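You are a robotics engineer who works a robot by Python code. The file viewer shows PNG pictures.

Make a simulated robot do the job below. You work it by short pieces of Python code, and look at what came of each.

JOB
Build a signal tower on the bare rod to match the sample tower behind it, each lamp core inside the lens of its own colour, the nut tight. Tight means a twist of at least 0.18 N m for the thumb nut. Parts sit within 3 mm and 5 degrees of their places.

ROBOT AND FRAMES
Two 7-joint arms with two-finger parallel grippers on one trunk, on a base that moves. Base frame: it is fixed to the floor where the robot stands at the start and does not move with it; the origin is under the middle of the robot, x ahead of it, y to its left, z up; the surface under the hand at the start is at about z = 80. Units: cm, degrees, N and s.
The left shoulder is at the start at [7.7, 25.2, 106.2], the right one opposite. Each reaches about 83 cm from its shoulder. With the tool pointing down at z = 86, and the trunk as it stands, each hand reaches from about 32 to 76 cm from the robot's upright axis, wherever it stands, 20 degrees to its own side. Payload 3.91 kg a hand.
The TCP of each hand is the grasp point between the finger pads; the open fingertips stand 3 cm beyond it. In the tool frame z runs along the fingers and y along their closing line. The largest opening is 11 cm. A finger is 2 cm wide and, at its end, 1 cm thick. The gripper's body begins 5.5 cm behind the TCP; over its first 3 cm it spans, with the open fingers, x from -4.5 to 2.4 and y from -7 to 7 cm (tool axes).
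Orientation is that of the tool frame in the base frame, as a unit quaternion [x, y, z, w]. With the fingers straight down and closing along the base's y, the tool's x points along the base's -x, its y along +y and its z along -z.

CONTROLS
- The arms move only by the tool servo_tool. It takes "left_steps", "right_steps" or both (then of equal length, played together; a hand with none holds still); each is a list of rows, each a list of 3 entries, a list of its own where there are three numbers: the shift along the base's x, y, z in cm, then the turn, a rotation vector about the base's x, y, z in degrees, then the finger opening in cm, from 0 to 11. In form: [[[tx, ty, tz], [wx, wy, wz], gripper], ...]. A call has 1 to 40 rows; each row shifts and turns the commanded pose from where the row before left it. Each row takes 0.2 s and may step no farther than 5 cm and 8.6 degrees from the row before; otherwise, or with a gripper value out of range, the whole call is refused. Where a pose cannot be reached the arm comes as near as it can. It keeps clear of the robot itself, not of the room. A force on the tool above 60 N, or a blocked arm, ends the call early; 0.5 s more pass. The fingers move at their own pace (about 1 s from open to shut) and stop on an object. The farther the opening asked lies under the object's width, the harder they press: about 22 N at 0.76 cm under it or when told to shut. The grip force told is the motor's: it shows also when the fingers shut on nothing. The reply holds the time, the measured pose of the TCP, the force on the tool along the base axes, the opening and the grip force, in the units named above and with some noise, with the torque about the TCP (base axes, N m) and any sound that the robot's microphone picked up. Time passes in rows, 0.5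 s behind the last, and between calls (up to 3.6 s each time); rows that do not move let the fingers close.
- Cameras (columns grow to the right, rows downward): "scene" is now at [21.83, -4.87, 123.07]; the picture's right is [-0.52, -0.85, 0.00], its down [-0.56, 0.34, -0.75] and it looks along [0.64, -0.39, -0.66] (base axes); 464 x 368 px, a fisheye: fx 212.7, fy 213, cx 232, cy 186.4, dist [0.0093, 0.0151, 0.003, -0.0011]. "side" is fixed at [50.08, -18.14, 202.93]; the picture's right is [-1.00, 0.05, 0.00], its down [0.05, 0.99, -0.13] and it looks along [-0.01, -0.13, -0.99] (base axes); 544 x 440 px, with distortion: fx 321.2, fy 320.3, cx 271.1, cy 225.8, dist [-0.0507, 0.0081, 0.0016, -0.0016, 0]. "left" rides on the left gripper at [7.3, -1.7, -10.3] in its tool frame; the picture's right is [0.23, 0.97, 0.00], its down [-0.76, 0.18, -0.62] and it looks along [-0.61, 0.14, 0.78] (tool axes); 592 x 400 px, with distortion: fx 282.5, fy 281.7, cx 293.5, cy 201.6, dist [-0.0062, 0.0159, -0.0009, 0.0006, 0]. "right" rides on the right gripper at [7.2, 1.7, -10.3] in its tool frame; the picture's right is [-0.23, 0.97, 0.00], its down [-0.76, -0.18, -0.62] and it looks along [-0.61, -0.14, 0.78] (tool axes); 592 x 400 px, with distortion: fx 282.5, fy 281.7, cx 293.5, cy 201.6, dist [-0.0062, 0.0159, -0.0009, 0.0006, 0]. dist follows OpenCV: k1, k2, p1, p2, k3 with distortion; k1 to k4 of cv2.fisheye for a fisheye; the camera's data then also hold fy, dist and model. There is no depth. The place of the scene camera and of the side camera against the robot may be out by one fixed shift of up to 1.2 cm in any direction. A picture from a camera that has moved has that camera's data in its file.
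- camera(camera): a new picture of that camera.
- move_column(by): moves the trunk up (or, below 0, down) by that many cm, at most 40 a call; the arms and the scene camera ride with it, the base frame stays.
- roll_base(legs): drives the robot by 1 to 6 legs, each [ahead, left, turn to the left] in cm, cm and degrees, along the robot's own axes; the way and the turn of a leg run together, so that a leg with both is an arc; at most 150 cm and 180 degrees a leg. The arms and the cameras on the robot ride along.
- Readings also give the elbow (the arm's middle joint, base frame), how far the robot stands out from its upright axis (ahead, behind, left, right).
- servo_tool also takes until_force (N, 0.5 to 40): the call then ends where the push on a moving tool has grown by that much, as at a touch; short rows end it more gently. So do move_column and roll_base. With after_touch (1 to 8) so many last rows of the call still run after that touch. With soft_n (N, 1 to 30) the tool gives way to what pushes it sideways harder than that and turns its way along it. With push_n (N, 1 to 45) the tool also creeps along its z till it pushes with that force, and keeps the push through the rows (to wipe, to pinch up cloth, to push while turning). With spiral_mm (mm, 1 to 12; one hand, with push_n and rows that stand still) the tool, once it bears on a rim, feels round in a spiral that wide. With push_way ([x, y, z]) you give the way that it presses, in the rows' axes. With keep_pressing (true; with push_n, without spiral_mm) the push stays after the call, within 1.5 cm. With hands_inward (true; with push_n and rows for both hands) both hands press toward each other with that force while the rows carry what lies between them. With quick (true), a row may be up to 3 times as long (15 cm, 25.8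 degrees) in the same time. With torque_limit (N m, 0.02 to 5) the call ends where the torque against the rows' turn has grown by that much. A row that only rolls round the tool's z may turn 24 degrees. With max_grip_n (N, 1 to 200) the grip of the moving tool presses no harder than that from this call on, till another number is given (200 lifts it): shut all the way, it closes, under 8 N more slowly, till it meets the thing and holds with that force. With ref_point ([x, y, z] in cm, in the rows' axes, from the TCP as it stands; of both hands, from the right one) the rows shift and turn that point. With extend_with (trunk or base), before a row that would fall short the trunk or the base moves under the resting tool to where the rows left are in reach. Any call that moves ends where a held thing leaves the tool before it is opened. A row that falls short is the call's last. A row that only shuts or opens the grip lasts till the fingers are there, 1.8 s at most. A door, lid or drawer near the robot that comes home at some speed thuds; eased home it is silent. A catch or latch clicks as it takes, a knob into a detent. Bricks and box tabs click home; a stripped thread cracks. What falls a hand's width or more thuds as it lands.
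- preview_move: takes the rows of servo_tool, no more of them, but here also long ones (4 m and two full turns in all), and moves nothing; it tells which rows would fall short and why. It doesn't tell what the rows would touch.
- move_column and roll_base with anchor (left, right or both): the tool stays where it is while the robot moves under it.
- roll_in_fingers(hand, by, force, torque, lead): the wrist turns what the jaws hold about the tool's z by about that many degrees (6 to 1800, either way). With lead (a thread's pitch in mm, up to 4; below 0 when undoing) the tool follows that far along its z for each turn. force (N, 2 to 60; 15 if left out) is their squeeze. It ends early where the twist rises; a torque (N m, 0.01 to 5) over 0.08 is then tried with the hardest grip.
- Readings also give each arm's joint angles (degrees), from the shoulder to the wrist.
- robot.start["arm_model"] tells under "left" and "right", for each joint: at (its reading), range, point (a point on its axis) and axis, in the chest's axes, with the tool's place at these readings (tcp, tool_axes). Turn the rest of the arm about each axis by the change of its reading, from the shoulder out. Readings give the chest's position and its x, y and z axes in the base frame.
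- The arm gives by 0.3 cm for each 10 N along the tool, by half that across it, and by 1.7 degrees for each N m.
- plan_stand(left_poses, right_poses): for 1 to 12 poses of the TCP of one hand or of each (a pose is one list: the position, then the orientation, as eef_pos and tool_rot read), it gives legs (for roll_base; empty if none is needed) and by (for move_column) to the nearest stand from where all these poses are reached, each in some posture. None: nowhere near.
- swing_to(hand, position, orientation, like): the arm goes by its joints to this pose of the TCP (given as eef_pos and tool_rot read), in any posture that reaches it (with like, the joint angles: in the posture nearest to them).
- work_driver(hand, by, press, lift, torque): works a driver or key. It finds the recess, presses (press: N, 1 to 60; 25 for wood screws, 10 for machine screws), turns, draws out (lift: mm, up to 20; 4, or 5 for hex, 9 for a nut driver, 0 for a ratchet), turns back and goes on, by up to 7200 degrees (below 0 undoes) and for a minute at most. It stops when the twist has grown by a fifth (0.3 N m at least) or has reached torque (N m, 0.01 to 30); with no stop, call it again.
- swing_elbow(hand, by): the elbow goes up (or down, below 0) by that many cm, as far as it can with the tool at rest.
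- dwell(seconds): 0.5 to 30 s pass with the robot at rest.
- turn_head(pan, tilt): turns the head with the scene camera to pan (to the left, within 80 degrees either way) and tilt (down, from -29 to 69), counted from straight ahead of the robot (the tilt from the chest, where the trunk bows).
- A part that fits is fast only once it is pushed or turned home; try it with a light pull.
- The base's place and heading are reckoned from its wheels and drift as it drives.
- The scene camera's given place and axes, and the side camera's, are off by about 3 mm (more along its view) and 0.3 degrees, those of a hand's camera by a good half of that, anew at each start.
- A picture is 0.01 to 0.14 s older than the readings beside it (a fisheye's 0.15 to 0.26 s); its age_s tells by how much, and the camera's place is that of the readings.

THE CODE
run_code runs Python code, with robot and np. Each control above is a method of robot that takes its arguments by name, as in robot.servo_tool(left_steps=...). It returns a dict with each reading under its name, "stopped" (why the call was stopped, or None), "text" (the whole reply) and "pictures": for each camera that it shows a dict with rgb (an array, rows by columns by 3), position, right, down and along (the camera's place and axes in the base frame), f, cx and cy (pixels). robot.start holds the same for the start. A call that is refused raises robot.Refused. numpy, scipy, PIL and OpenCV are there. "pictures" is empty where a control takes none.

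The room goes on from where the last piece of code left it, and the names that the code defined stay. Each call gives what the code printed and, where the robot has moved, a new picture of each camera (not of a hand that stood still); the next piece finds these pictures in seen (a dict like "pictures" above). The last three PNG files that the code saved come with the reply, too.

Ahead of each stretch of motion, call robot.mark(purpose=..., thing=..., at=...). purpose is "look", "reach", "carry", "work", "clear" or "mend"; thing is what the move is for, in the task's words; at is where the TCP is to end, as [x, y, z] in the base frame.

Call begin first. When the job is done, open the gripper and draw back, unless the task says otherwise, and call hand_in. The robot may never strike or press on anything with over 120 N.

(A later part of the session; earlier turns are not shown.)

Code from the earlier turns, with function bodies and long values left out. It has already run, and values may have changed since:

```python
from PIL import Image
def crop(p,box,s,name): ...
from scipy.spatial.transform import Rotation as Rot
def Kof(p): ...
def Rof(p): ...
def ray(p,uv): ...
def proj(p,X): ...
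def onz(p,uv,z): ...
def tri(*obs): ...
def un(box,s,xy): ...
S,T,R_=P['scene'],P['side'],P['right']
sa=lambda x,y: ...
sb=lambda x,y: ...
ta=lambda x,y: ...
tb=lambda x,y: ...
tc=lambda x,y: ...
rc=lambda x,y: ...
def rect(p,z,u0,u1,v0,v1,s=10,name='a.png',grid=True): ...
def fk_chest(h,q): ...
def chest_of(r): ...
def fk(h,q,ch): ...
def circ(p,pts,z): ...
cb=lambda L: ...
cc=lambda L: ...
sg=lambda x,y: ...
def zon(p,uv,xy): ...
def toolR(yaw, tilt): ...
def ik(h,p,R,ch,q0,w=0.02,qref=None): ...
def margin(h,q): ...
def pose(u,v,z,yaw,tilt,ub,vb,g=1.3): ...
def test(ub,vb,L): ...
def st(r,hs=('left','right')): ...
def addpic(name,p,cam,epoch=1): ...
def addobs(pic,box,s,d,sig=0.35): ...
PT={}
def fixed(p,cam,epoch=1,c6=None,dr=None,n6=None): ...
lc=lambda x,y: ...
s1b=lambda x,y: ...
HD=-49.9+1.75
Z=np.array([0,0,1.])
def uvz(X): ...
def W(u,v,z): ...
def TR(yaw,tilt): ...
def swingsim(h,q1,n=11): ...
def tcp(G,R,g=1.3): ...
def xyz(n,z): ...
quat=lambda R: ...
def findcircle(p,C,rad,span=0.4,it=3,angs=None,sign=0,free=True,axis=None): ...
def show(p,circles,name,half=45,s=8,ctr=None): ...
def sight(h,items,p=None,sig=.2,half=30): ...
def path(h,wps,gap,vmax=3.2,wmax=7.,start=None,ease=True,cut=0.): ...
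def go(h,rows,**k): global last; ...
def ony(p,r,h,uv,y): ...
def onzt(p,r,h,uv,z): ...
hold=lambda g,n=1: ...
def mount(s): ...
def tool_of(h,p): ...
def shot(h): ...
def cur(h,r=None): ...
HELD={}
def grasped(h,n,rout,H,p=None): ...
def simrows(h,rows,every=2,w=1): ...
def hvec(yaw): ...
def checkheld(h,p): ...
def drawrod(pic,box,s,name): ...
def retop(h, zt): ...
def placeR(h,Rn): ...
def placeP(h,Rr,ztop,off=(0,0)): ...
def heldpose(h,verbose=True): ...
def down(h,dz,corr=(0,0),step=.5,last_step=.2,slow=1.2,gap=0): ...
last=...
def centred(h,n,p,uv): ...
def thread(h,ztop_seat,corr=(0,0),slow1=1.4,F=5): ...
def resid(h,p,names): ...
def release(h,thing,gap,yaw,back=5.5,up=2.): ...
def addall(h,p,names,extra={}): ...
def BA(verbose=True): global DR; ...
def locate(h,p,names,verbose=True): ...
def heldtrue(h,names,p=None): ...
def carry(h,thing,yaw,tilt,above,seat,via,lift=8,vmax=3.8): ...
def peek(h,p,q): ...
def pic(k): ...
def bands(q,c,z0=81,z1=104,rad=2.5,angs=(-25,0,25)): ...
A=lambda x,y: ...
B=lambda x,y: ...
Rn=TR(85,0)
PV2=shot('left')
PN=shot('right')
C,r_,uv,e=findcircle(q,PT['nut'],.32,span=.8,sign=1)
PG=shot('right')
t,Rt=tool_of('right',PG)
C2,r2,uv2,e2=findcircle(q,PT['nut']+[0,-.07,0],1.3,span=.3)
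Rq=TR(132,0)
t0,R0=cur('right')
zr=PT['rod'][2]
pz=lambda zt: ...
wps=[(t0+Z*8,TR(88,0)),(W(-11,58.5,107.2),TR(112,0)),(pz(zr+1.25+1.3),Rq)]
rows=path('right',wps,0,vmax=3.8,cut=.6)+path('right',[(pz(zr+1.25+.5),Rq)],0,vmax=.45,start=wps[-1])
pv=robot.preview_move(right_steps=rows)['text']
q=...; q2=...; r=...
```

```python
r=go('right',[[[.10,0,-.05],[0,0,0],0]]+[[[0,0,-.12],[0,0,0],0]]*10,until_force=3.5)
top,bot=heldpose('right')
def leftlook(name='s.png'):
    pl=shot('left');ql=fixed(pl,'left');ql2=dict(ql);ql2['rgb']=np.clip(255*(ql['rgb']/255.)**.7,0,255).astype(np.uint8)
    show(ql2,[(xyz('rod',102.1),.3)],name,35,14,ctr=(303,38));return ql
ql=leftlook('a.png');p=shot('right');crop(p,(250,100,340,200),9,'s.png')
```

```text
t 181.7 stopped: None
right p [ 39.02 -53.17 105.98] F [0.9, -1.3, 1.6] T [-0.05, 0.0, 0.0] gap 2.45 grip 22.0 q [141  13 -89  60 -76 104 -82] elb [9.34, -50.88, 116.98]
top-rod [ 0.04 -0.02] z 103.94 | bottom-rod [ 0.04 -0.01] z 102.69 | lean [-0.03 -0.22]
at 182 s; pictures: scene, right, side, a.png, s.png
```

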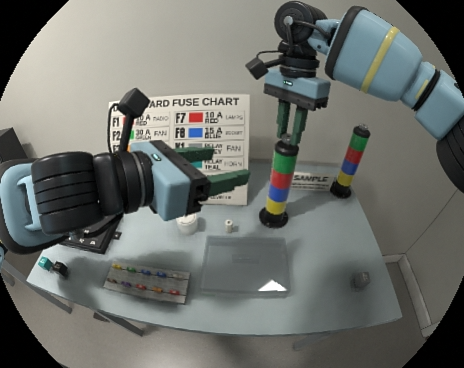

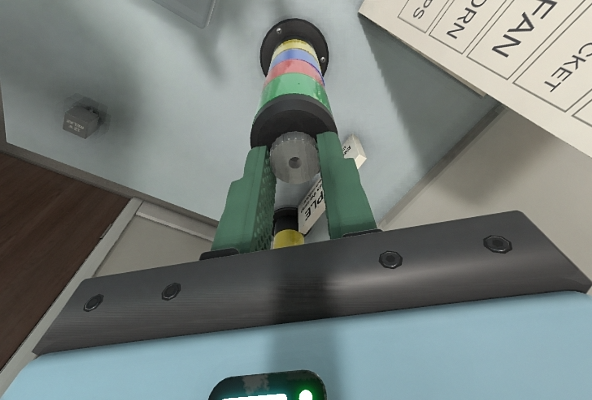

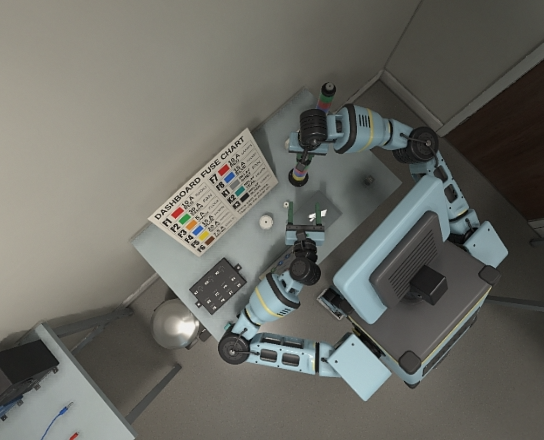

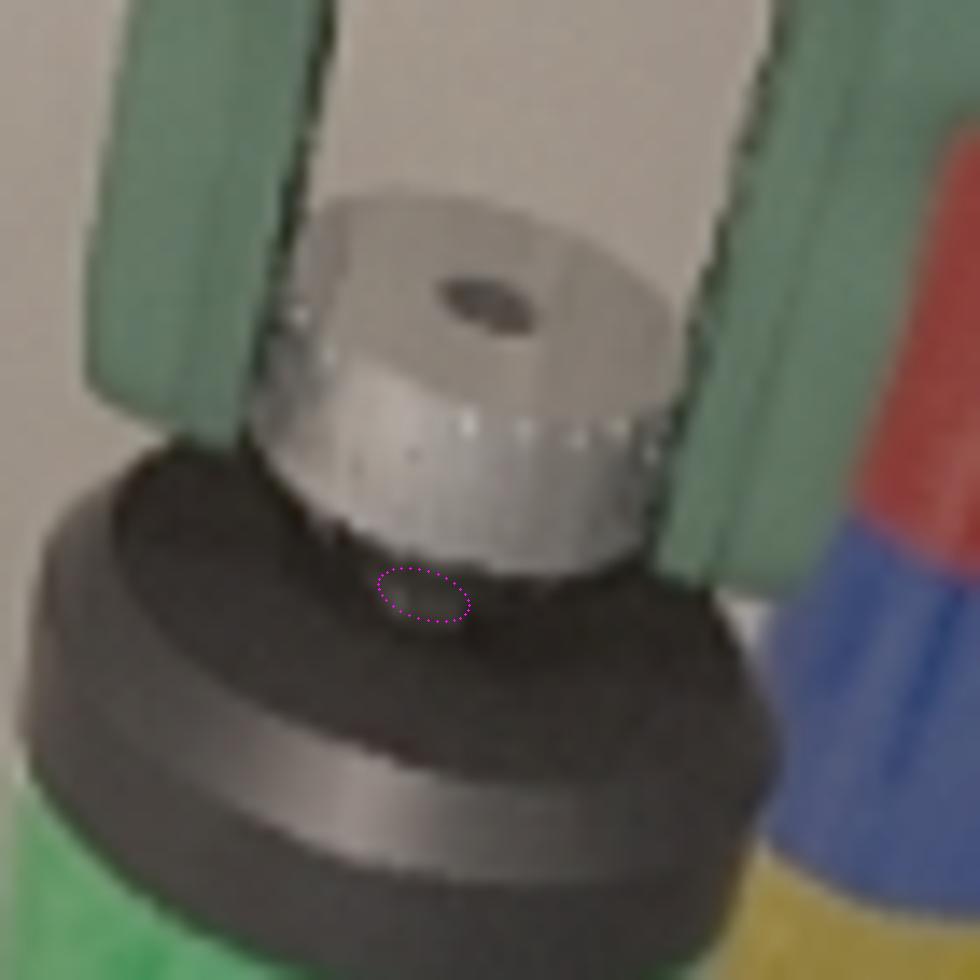

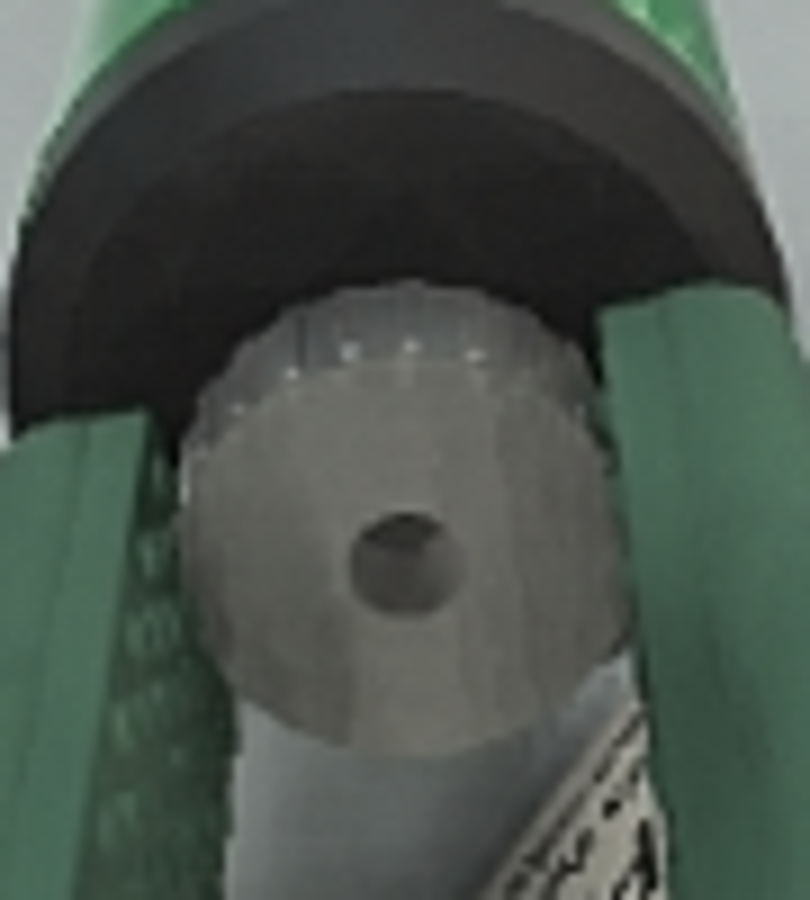

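```python
def nutz(ql):
    best=None
    for z0 in np.arange(103.2,104.3,.15):
        try:C,r_,uv,e=findcircle(ql,xyz('rod',z0),.32,span=.6,sign=1)
        except Exception:continue
        if best is None or e+abs(r_-.32)<best[0]:best=(e+abs(r_-.32),uv,r_,e)
    X=zon(ql,best[1],PT['rod'][:2]);print('nut top by left camera z',round(X[2],2),'side off',(X-PT['rod'])[:2],'dia',round(2*best[2],2),round(best[3],3),best[1]);return X[2]
nutz(ql)
robot.mark(purpose='work',thing='thumb nut',at=[39.05,-53.04,105.55])
rows=[[[0,0,0],[0,0,0],0]]*2+[[[0,0,0],[0,0,-w],0] for w in [8,14]+[18]*11+[14,8]]
r=go('right',rows,push_n=4,torque_limit=.2);heldpose('right')
nutz(leftlook());
```

```text
nut top by left camera z 104.01 side off [ 0.06 -0.01] dia 0.64 0.02 [302.3   22.33]
t 185.6 stopped: None
right p [ 39.17 -53.15 105.9 ] F [0.2, -0.8, 5.5] T [-0.12, 0.0, 0.04] gap 2.42 grip 22.3 q [ 149   12 -104   60  -64   96  157] elb [8.7, -49.76, 120.43]
top-rod [0.06 0.07] z 103.86 | bottom-rod [0.07 0.07] z 102.61 | lean [-0.18  0.05]
nut top by left camera z 103.79 side off [ 0.25 -0.03] dia 0.53 0.005 [299.49  24.33]
at 186 s; pictures: scene, right, side, s.png
```

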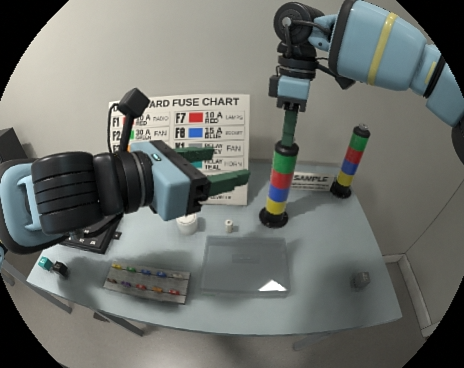

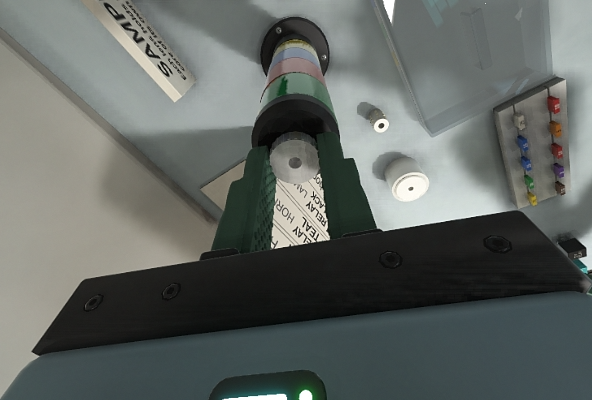

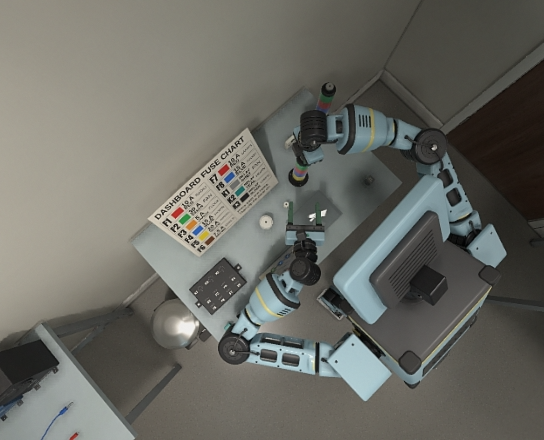

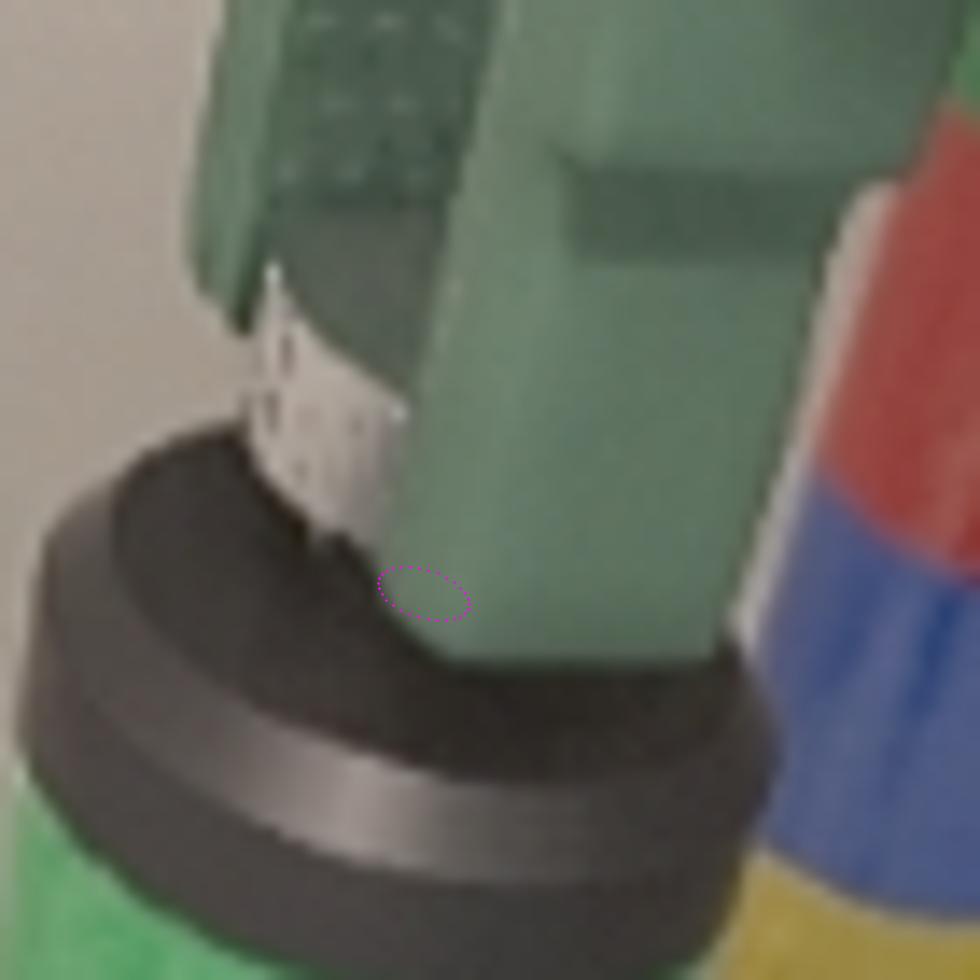

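```python
try:
    r=robot.roll_in_fingers(hand='right',by=1800,force=15,torque=.26,lead=1.0);last=r;print(r['text'])
except robot.Refused as e:print('refused',e)
ql=leftlook();nutz(ql);crop(shot('right'),(250,100,340,200),9,'a.png')
```

```text
t: 249.9
left_eef_pos: [39.95, -34.65, 105.43]
left_tool_rot: [-0.554, 0.588, -0.405, -0.428]
left_contact_force: [-0.1, -0.1, -0.6]
left_mean force: [-0.03, -0.06, -0.08]
left_torque: [0.03, -0.04, -0.01]
left_finger_gap: 7.0
left_grasp_force: 0.0
left_joint angles: [109.7, 44.1, -65.3, 137.3, -139.1, 57.7, 54.8]
left_elbow: [61.57, 4.73, 101.77]
right_eef_pos: [39.12, -53.09, 105.8]
right_tool_rot: [-0.189, 0.982, -0.004, 0.0]
right_contact_force: [0.3, 0.0, -0.1]
right_mean force: [0.04, 0.15, 0.07]
right_torque: [0.02, -0.01, -0.02]
right_finger_gap: 3.89
right_grasp_force: 0.1
right_joint angles: [136.4, 12.7, -79.8, 60.9, -84.4, 108.1, 161.0]
right_elbow: [9.9, -51.72, 114.62]
trunk travel left (down, up): [-32.5, 19.0]
robot x, y, heading: [5.27, -2.31, -47.4]
stands out: [66.7, 31.2, 53.8, 37.1]
chest position: [8.81, -6.56, 107.33]
chest axes: [[0.571, -0.6237, -0.5338], [0.7376, 0.6753, 0.0], [0.3605, -0.3937, 0.8456]]
head pan, tilt: [2.9, 41.1]
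fingers rolled: 1080.0
strokes: 7
nut top by left camera z 103.93 side off [ 0.24 -0.03] dia 0.75 0.007 [300.08  22.78]
at 250 s; pictures: scene, right, side, s.png, a.png
```

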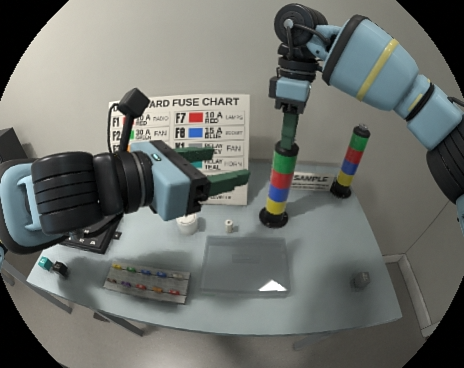

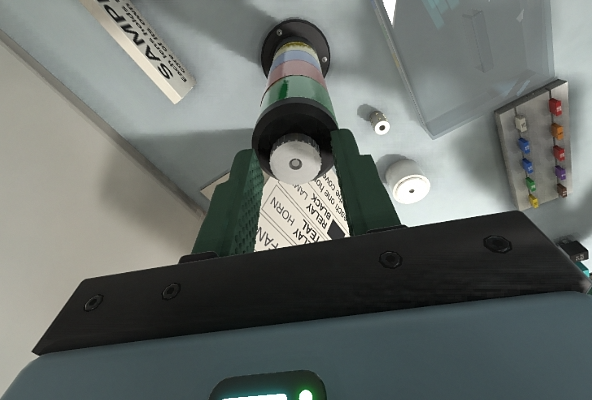

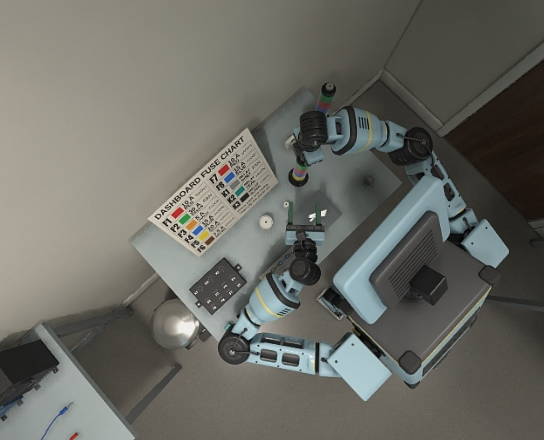

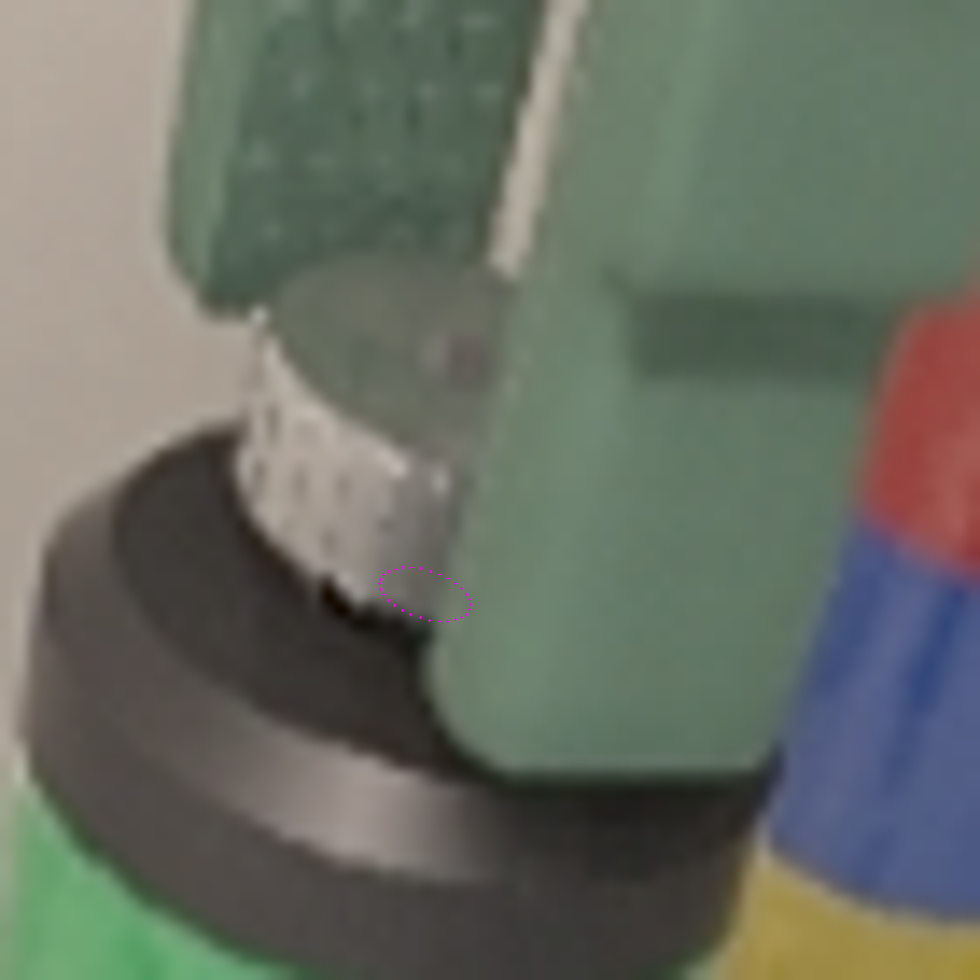

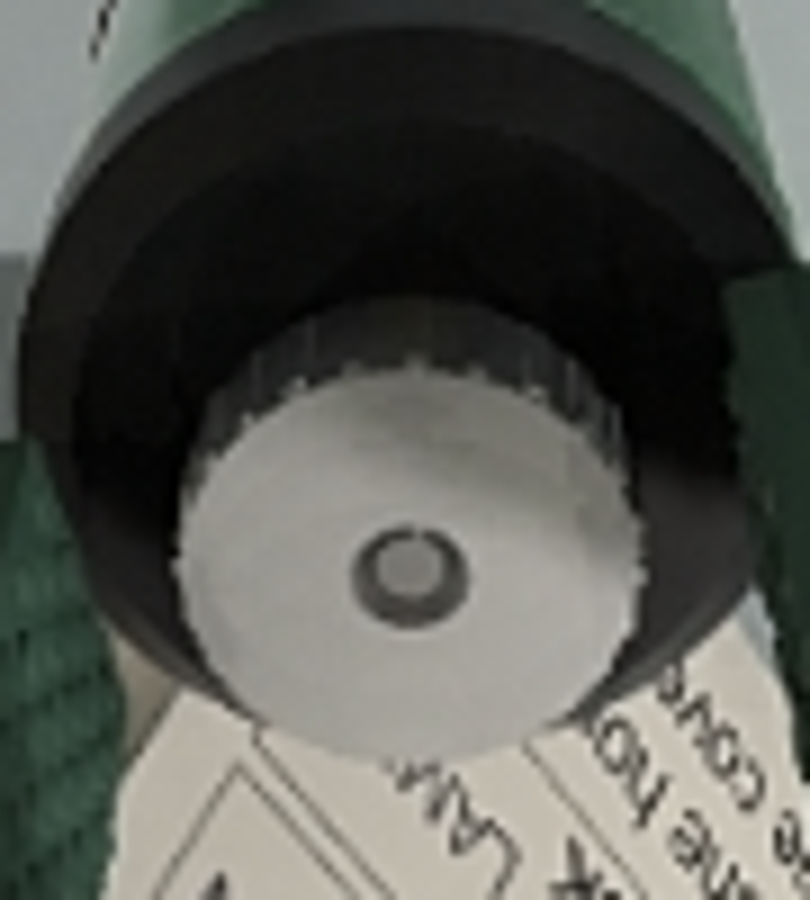

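```python
try:
    r=robot.roll_in_fingers(hand='right',by=1080,force=15,torque=.26,lead=1.0);last=r
    print('\n'.join(l for l in r['text'].split('\n') if not l.startswith('left_')));print(r['stopped'])
except robot.Refused as e:print('refused',e)
ql=leftlook();crop(shot('right'),(250,100,340,200),9,'a.png')
```

```text
t: 313.5
right_eef_pos: [39.06, -53.04, 105.66]
right_tool_rot: [0.876, -0.482, 0.0, 0.004]
right_contact_force: [0.2, 0.3, 1.0]
right_mean force: [-0.02, -0.16, 0.02]
right_torque: [0.01, 0.02, -0.01]
right_finger_gap: 3.86
right_grasp_force: 0.1
right_joint angles: [133.8, 12.1, -75.0, 60.9, -88.6, 110.7, 60.7]
right_elbow: [10.18, -51.51, 113.43]
trunk travel left (down, up): [-32.5, 19.0]
robot x, y, heading: [5.27, -2.31, -47.4]
stands out: [70.2, 31.2, 53.8, 37.0]
chest position: [8.81, -6.56, 107.33]
chest axes: [[0.571, -0.6237, -0.5338], [0.7376, 0.6753, 0.0], [0.3605, -0.3937, 0.8456]]
head pan, tilt: [2.9, 41.1]
fingers rolled: 796.0
strokes: 7
stopped: the twist at the wrist rose to the torque asked for
the twist at the wrist rose to the torque asked for
at 314 s; pictures: scene, right, side, s.png, a.png
```

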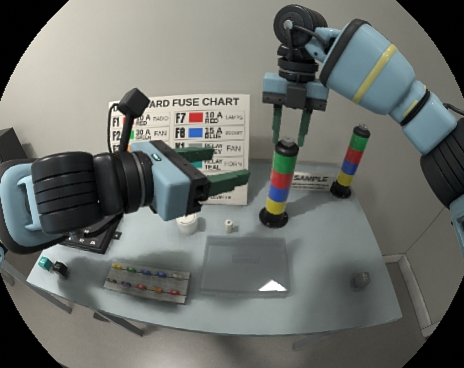

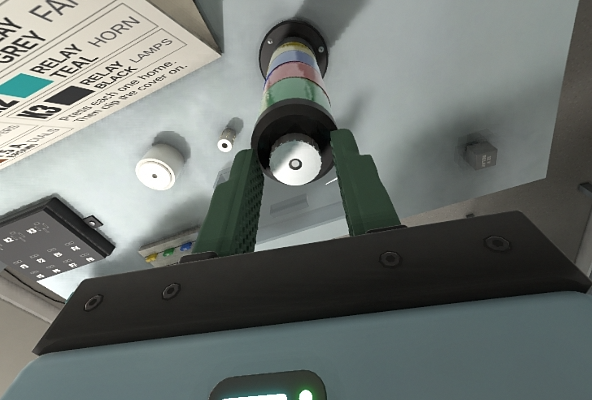

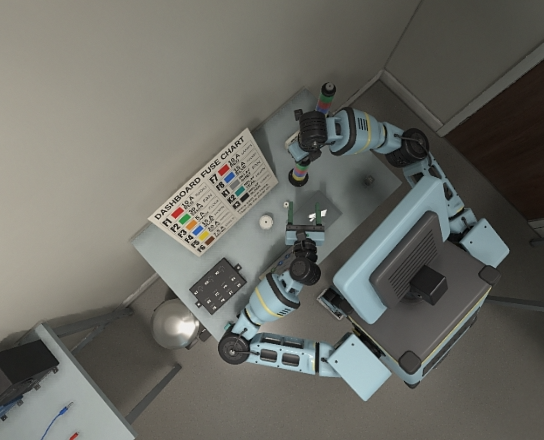

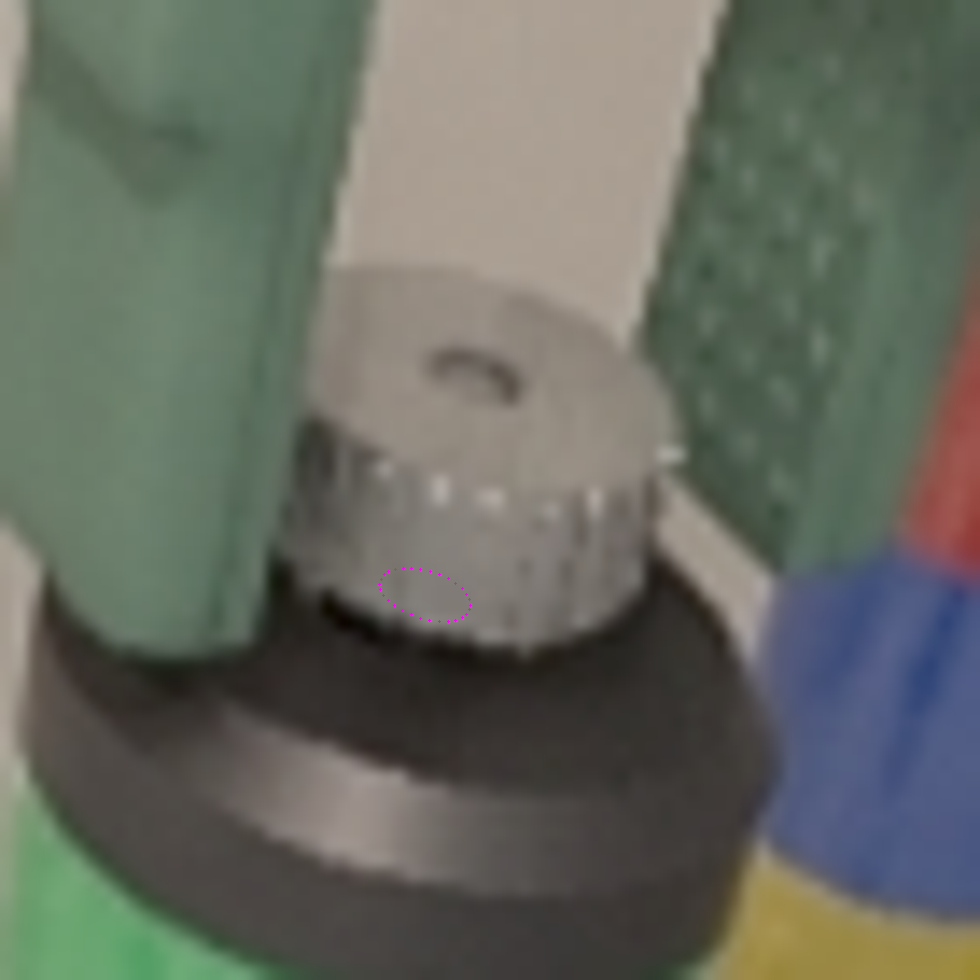

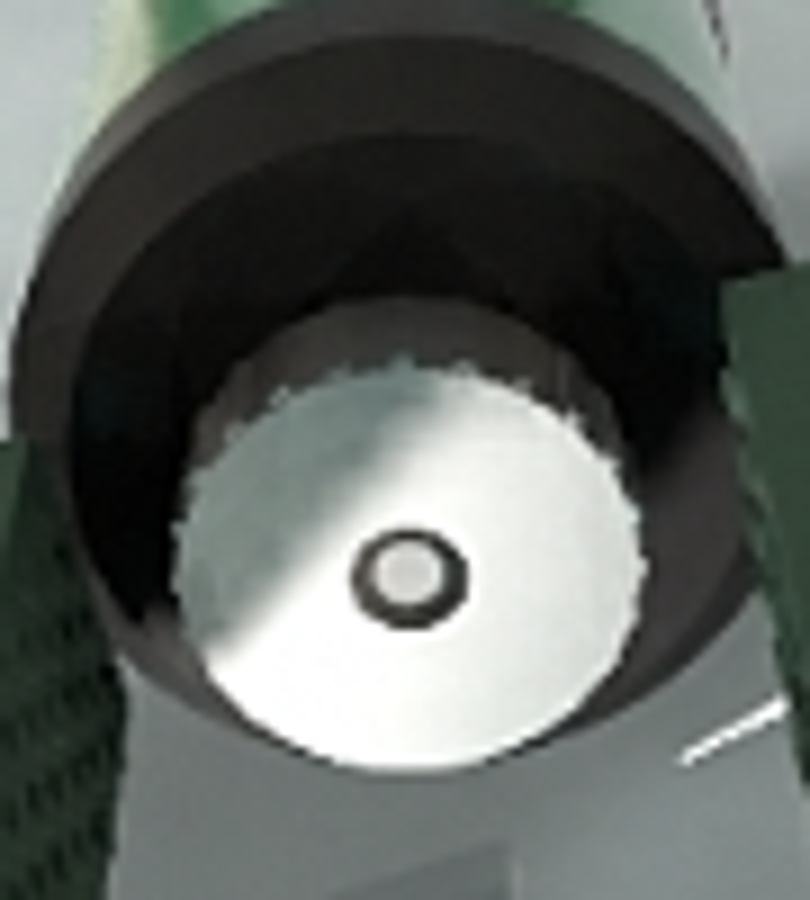

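```python
t0,R0=cur('right');yaw0=np.degrees(np.arctan2(R0[1,0],R0[0,0]))-HD;print(yaw0)
wps=[(t0+Z*3.2,R0),(W(-14,53,110),TR(yaw0+15,25))]
rows=path('right',wps,7,vmax=3.2,cut=.5);pv=robot.preview_move(right_steps=rows)['text'];print(pv)
if pv.startswith('every'):
    robot.mark(purpose='clear',thing='thumb nut',at=wps[-1][0].round(1).tolist())
    r=go('right',rows)
pl=shot('left');ql=fixed(pl,'left');print('built');bands(ql,PT['rod'],83,102,angs=(-15,0,15));print('sample');bands(ql,PT['samp']+[-.03,.08,0],83,98,angs=(0,15,30))
X=zon(ql,findcircle(ql,xyz('rod',103.45),.32,span=.6,sign=1)[2],PT['rod'][:2]);print('nut top',X)
crop(pl,(220,0,390,220),5,'a.png');s=shot('scene');crop(s,(250,115,385,240),8,'b.png')
sd=shot('side');Image.fromarray(np.hstack([T['rgb'][70:360,120:410],sd['rgb'][70:360,120:410]])).resize((1450,725),Image.BICUBIC).save('c.png')
```

```text
-9.520766517820434
every row is in reach
t 315.4 stopped: None
right p [ 24.75 -49.04 109.94] F [-0.1, -0.1, 0.8] T [0.01, 0.0, 0.02] gap 6.94 grip 0.1 q [146  43 -79 116 -86  98  69] elb [-7.23, -56.35, 117.48]
built
-15 [(83.96, 10.9), (88.22, 7.2), (92.42, 5.6), (96.54, 5.8), (99.38, 1.5), (100.76, 7.0), (101.64, 5.1)]
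0 [(83.9, 8.6), (88.28, 6.8), (92.38, 6.0), (96.54, 6.3), (100.78, 7.2), (101.66, 8.8)]
15 [(83.98, 7.7), (88.28, 7.1), (92.38, 5.7), (96.56, 6.2), (99.56, 1.7), (100.78, 5.9), (101.66, 3.4)]
sample
0 [(84.16, 10.3), (88.36, 7.1), (92.54, 5.5), (96.74, 5.7)]
15 [(84.14, 9.9), (88.4, 6.2), (92.54, 5.1), (96.74, 5.5)]
30 [(84.18, 7.8), (88.42, 6.5), (92.6, 5.2), (96.8, 5.3)]
nut top [ 39.04 -53.03 103.44]
at 315 s; pictures: scene, right, side, a.png, b.png, c.png
```

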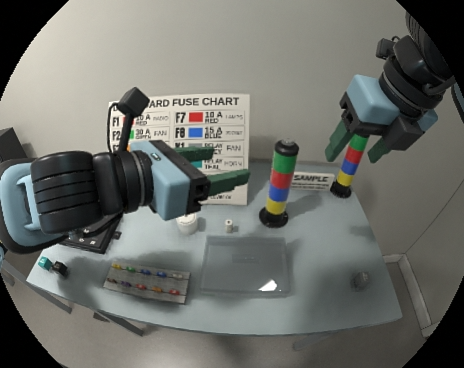

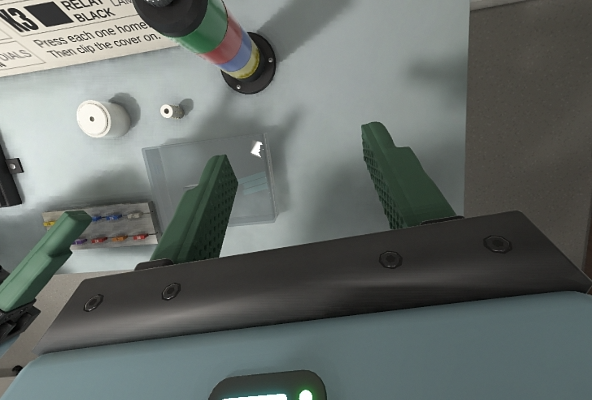

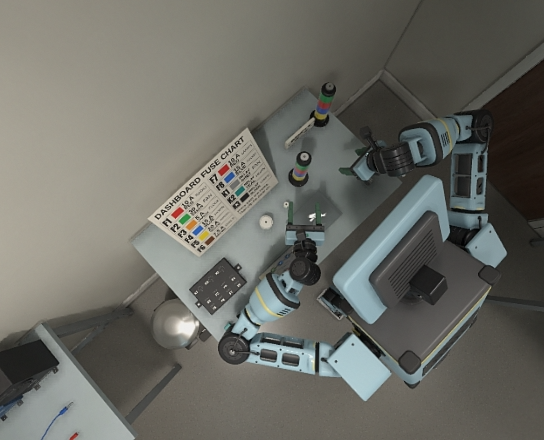

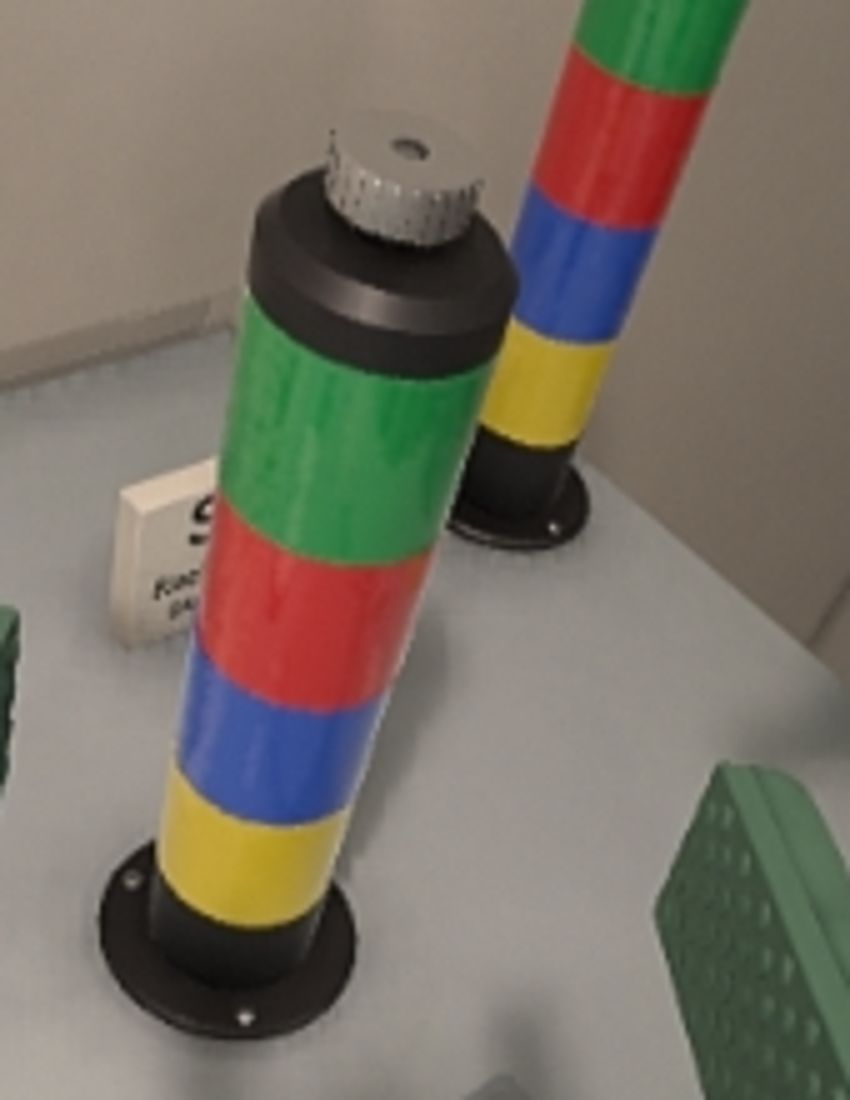

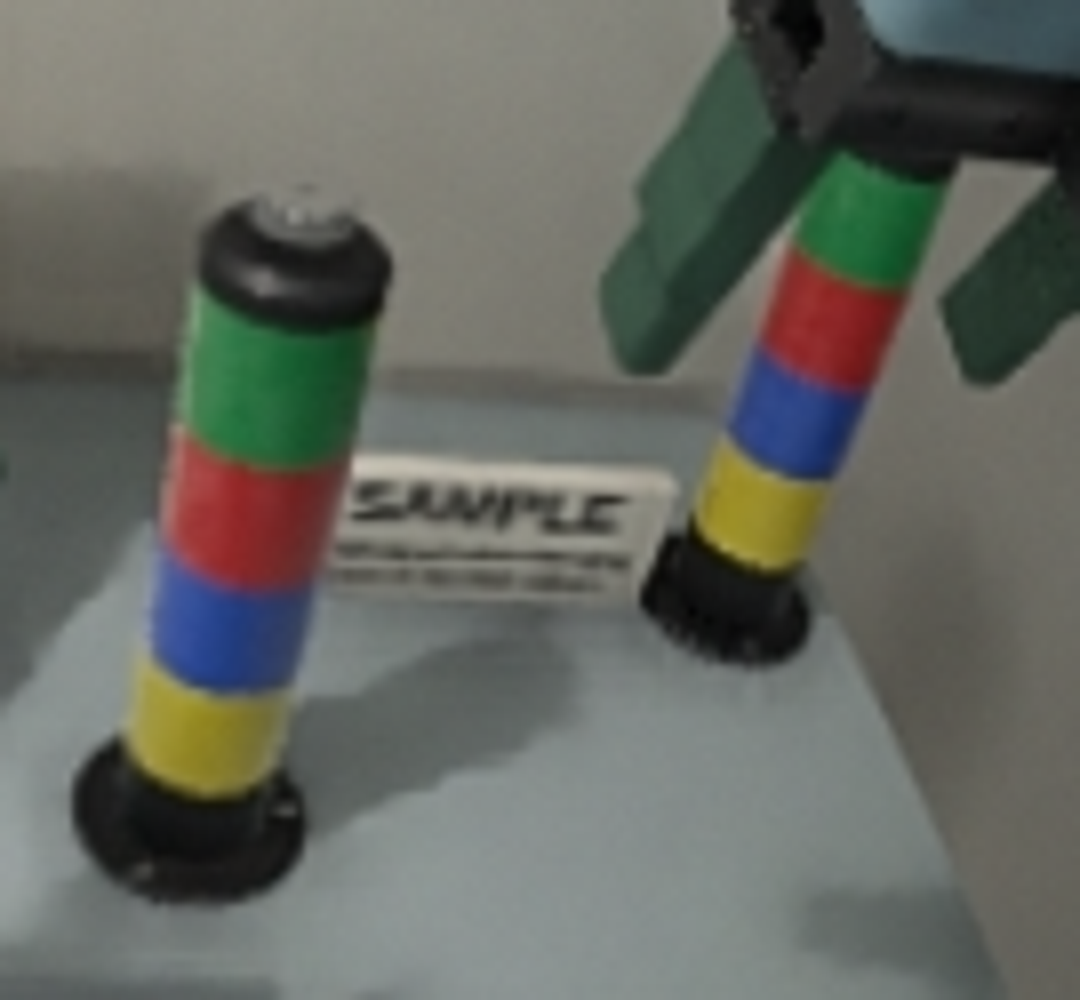

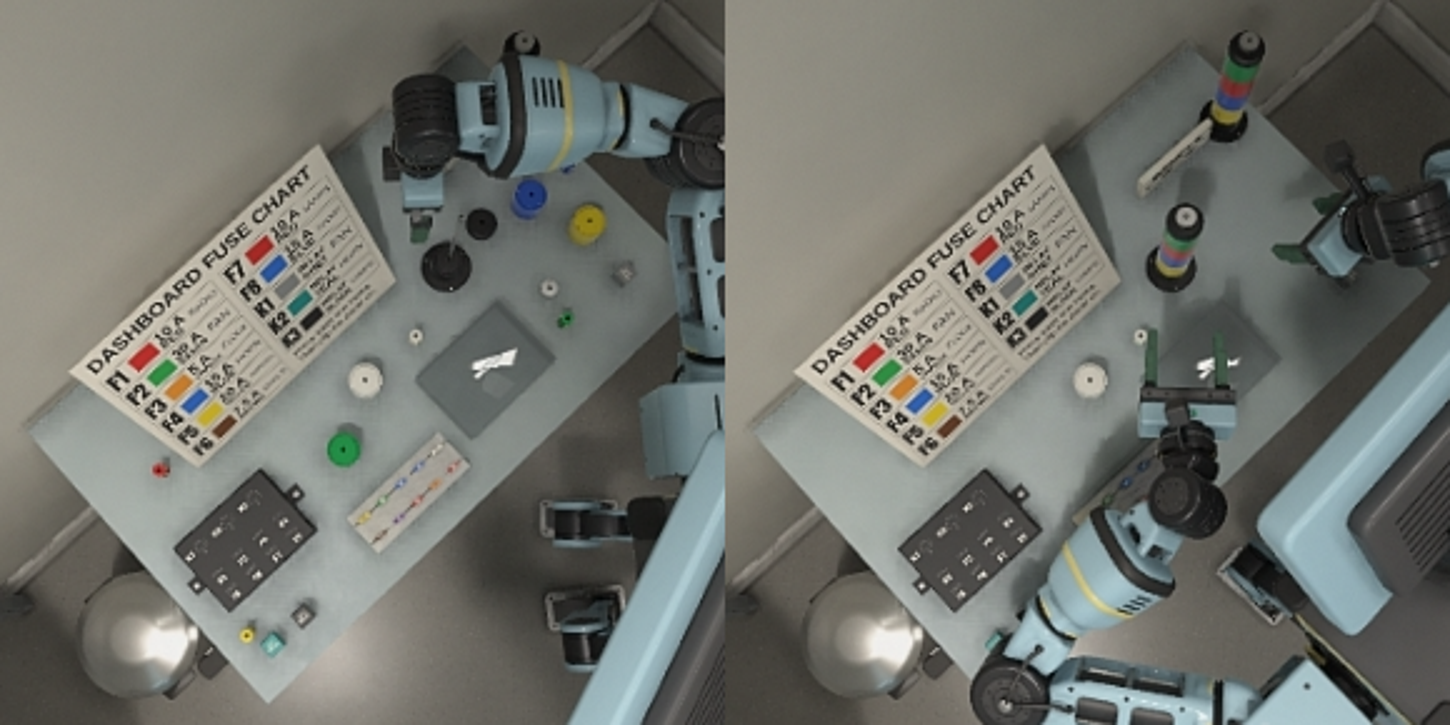

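Request:
hand_in()

```text
Handed in.
```

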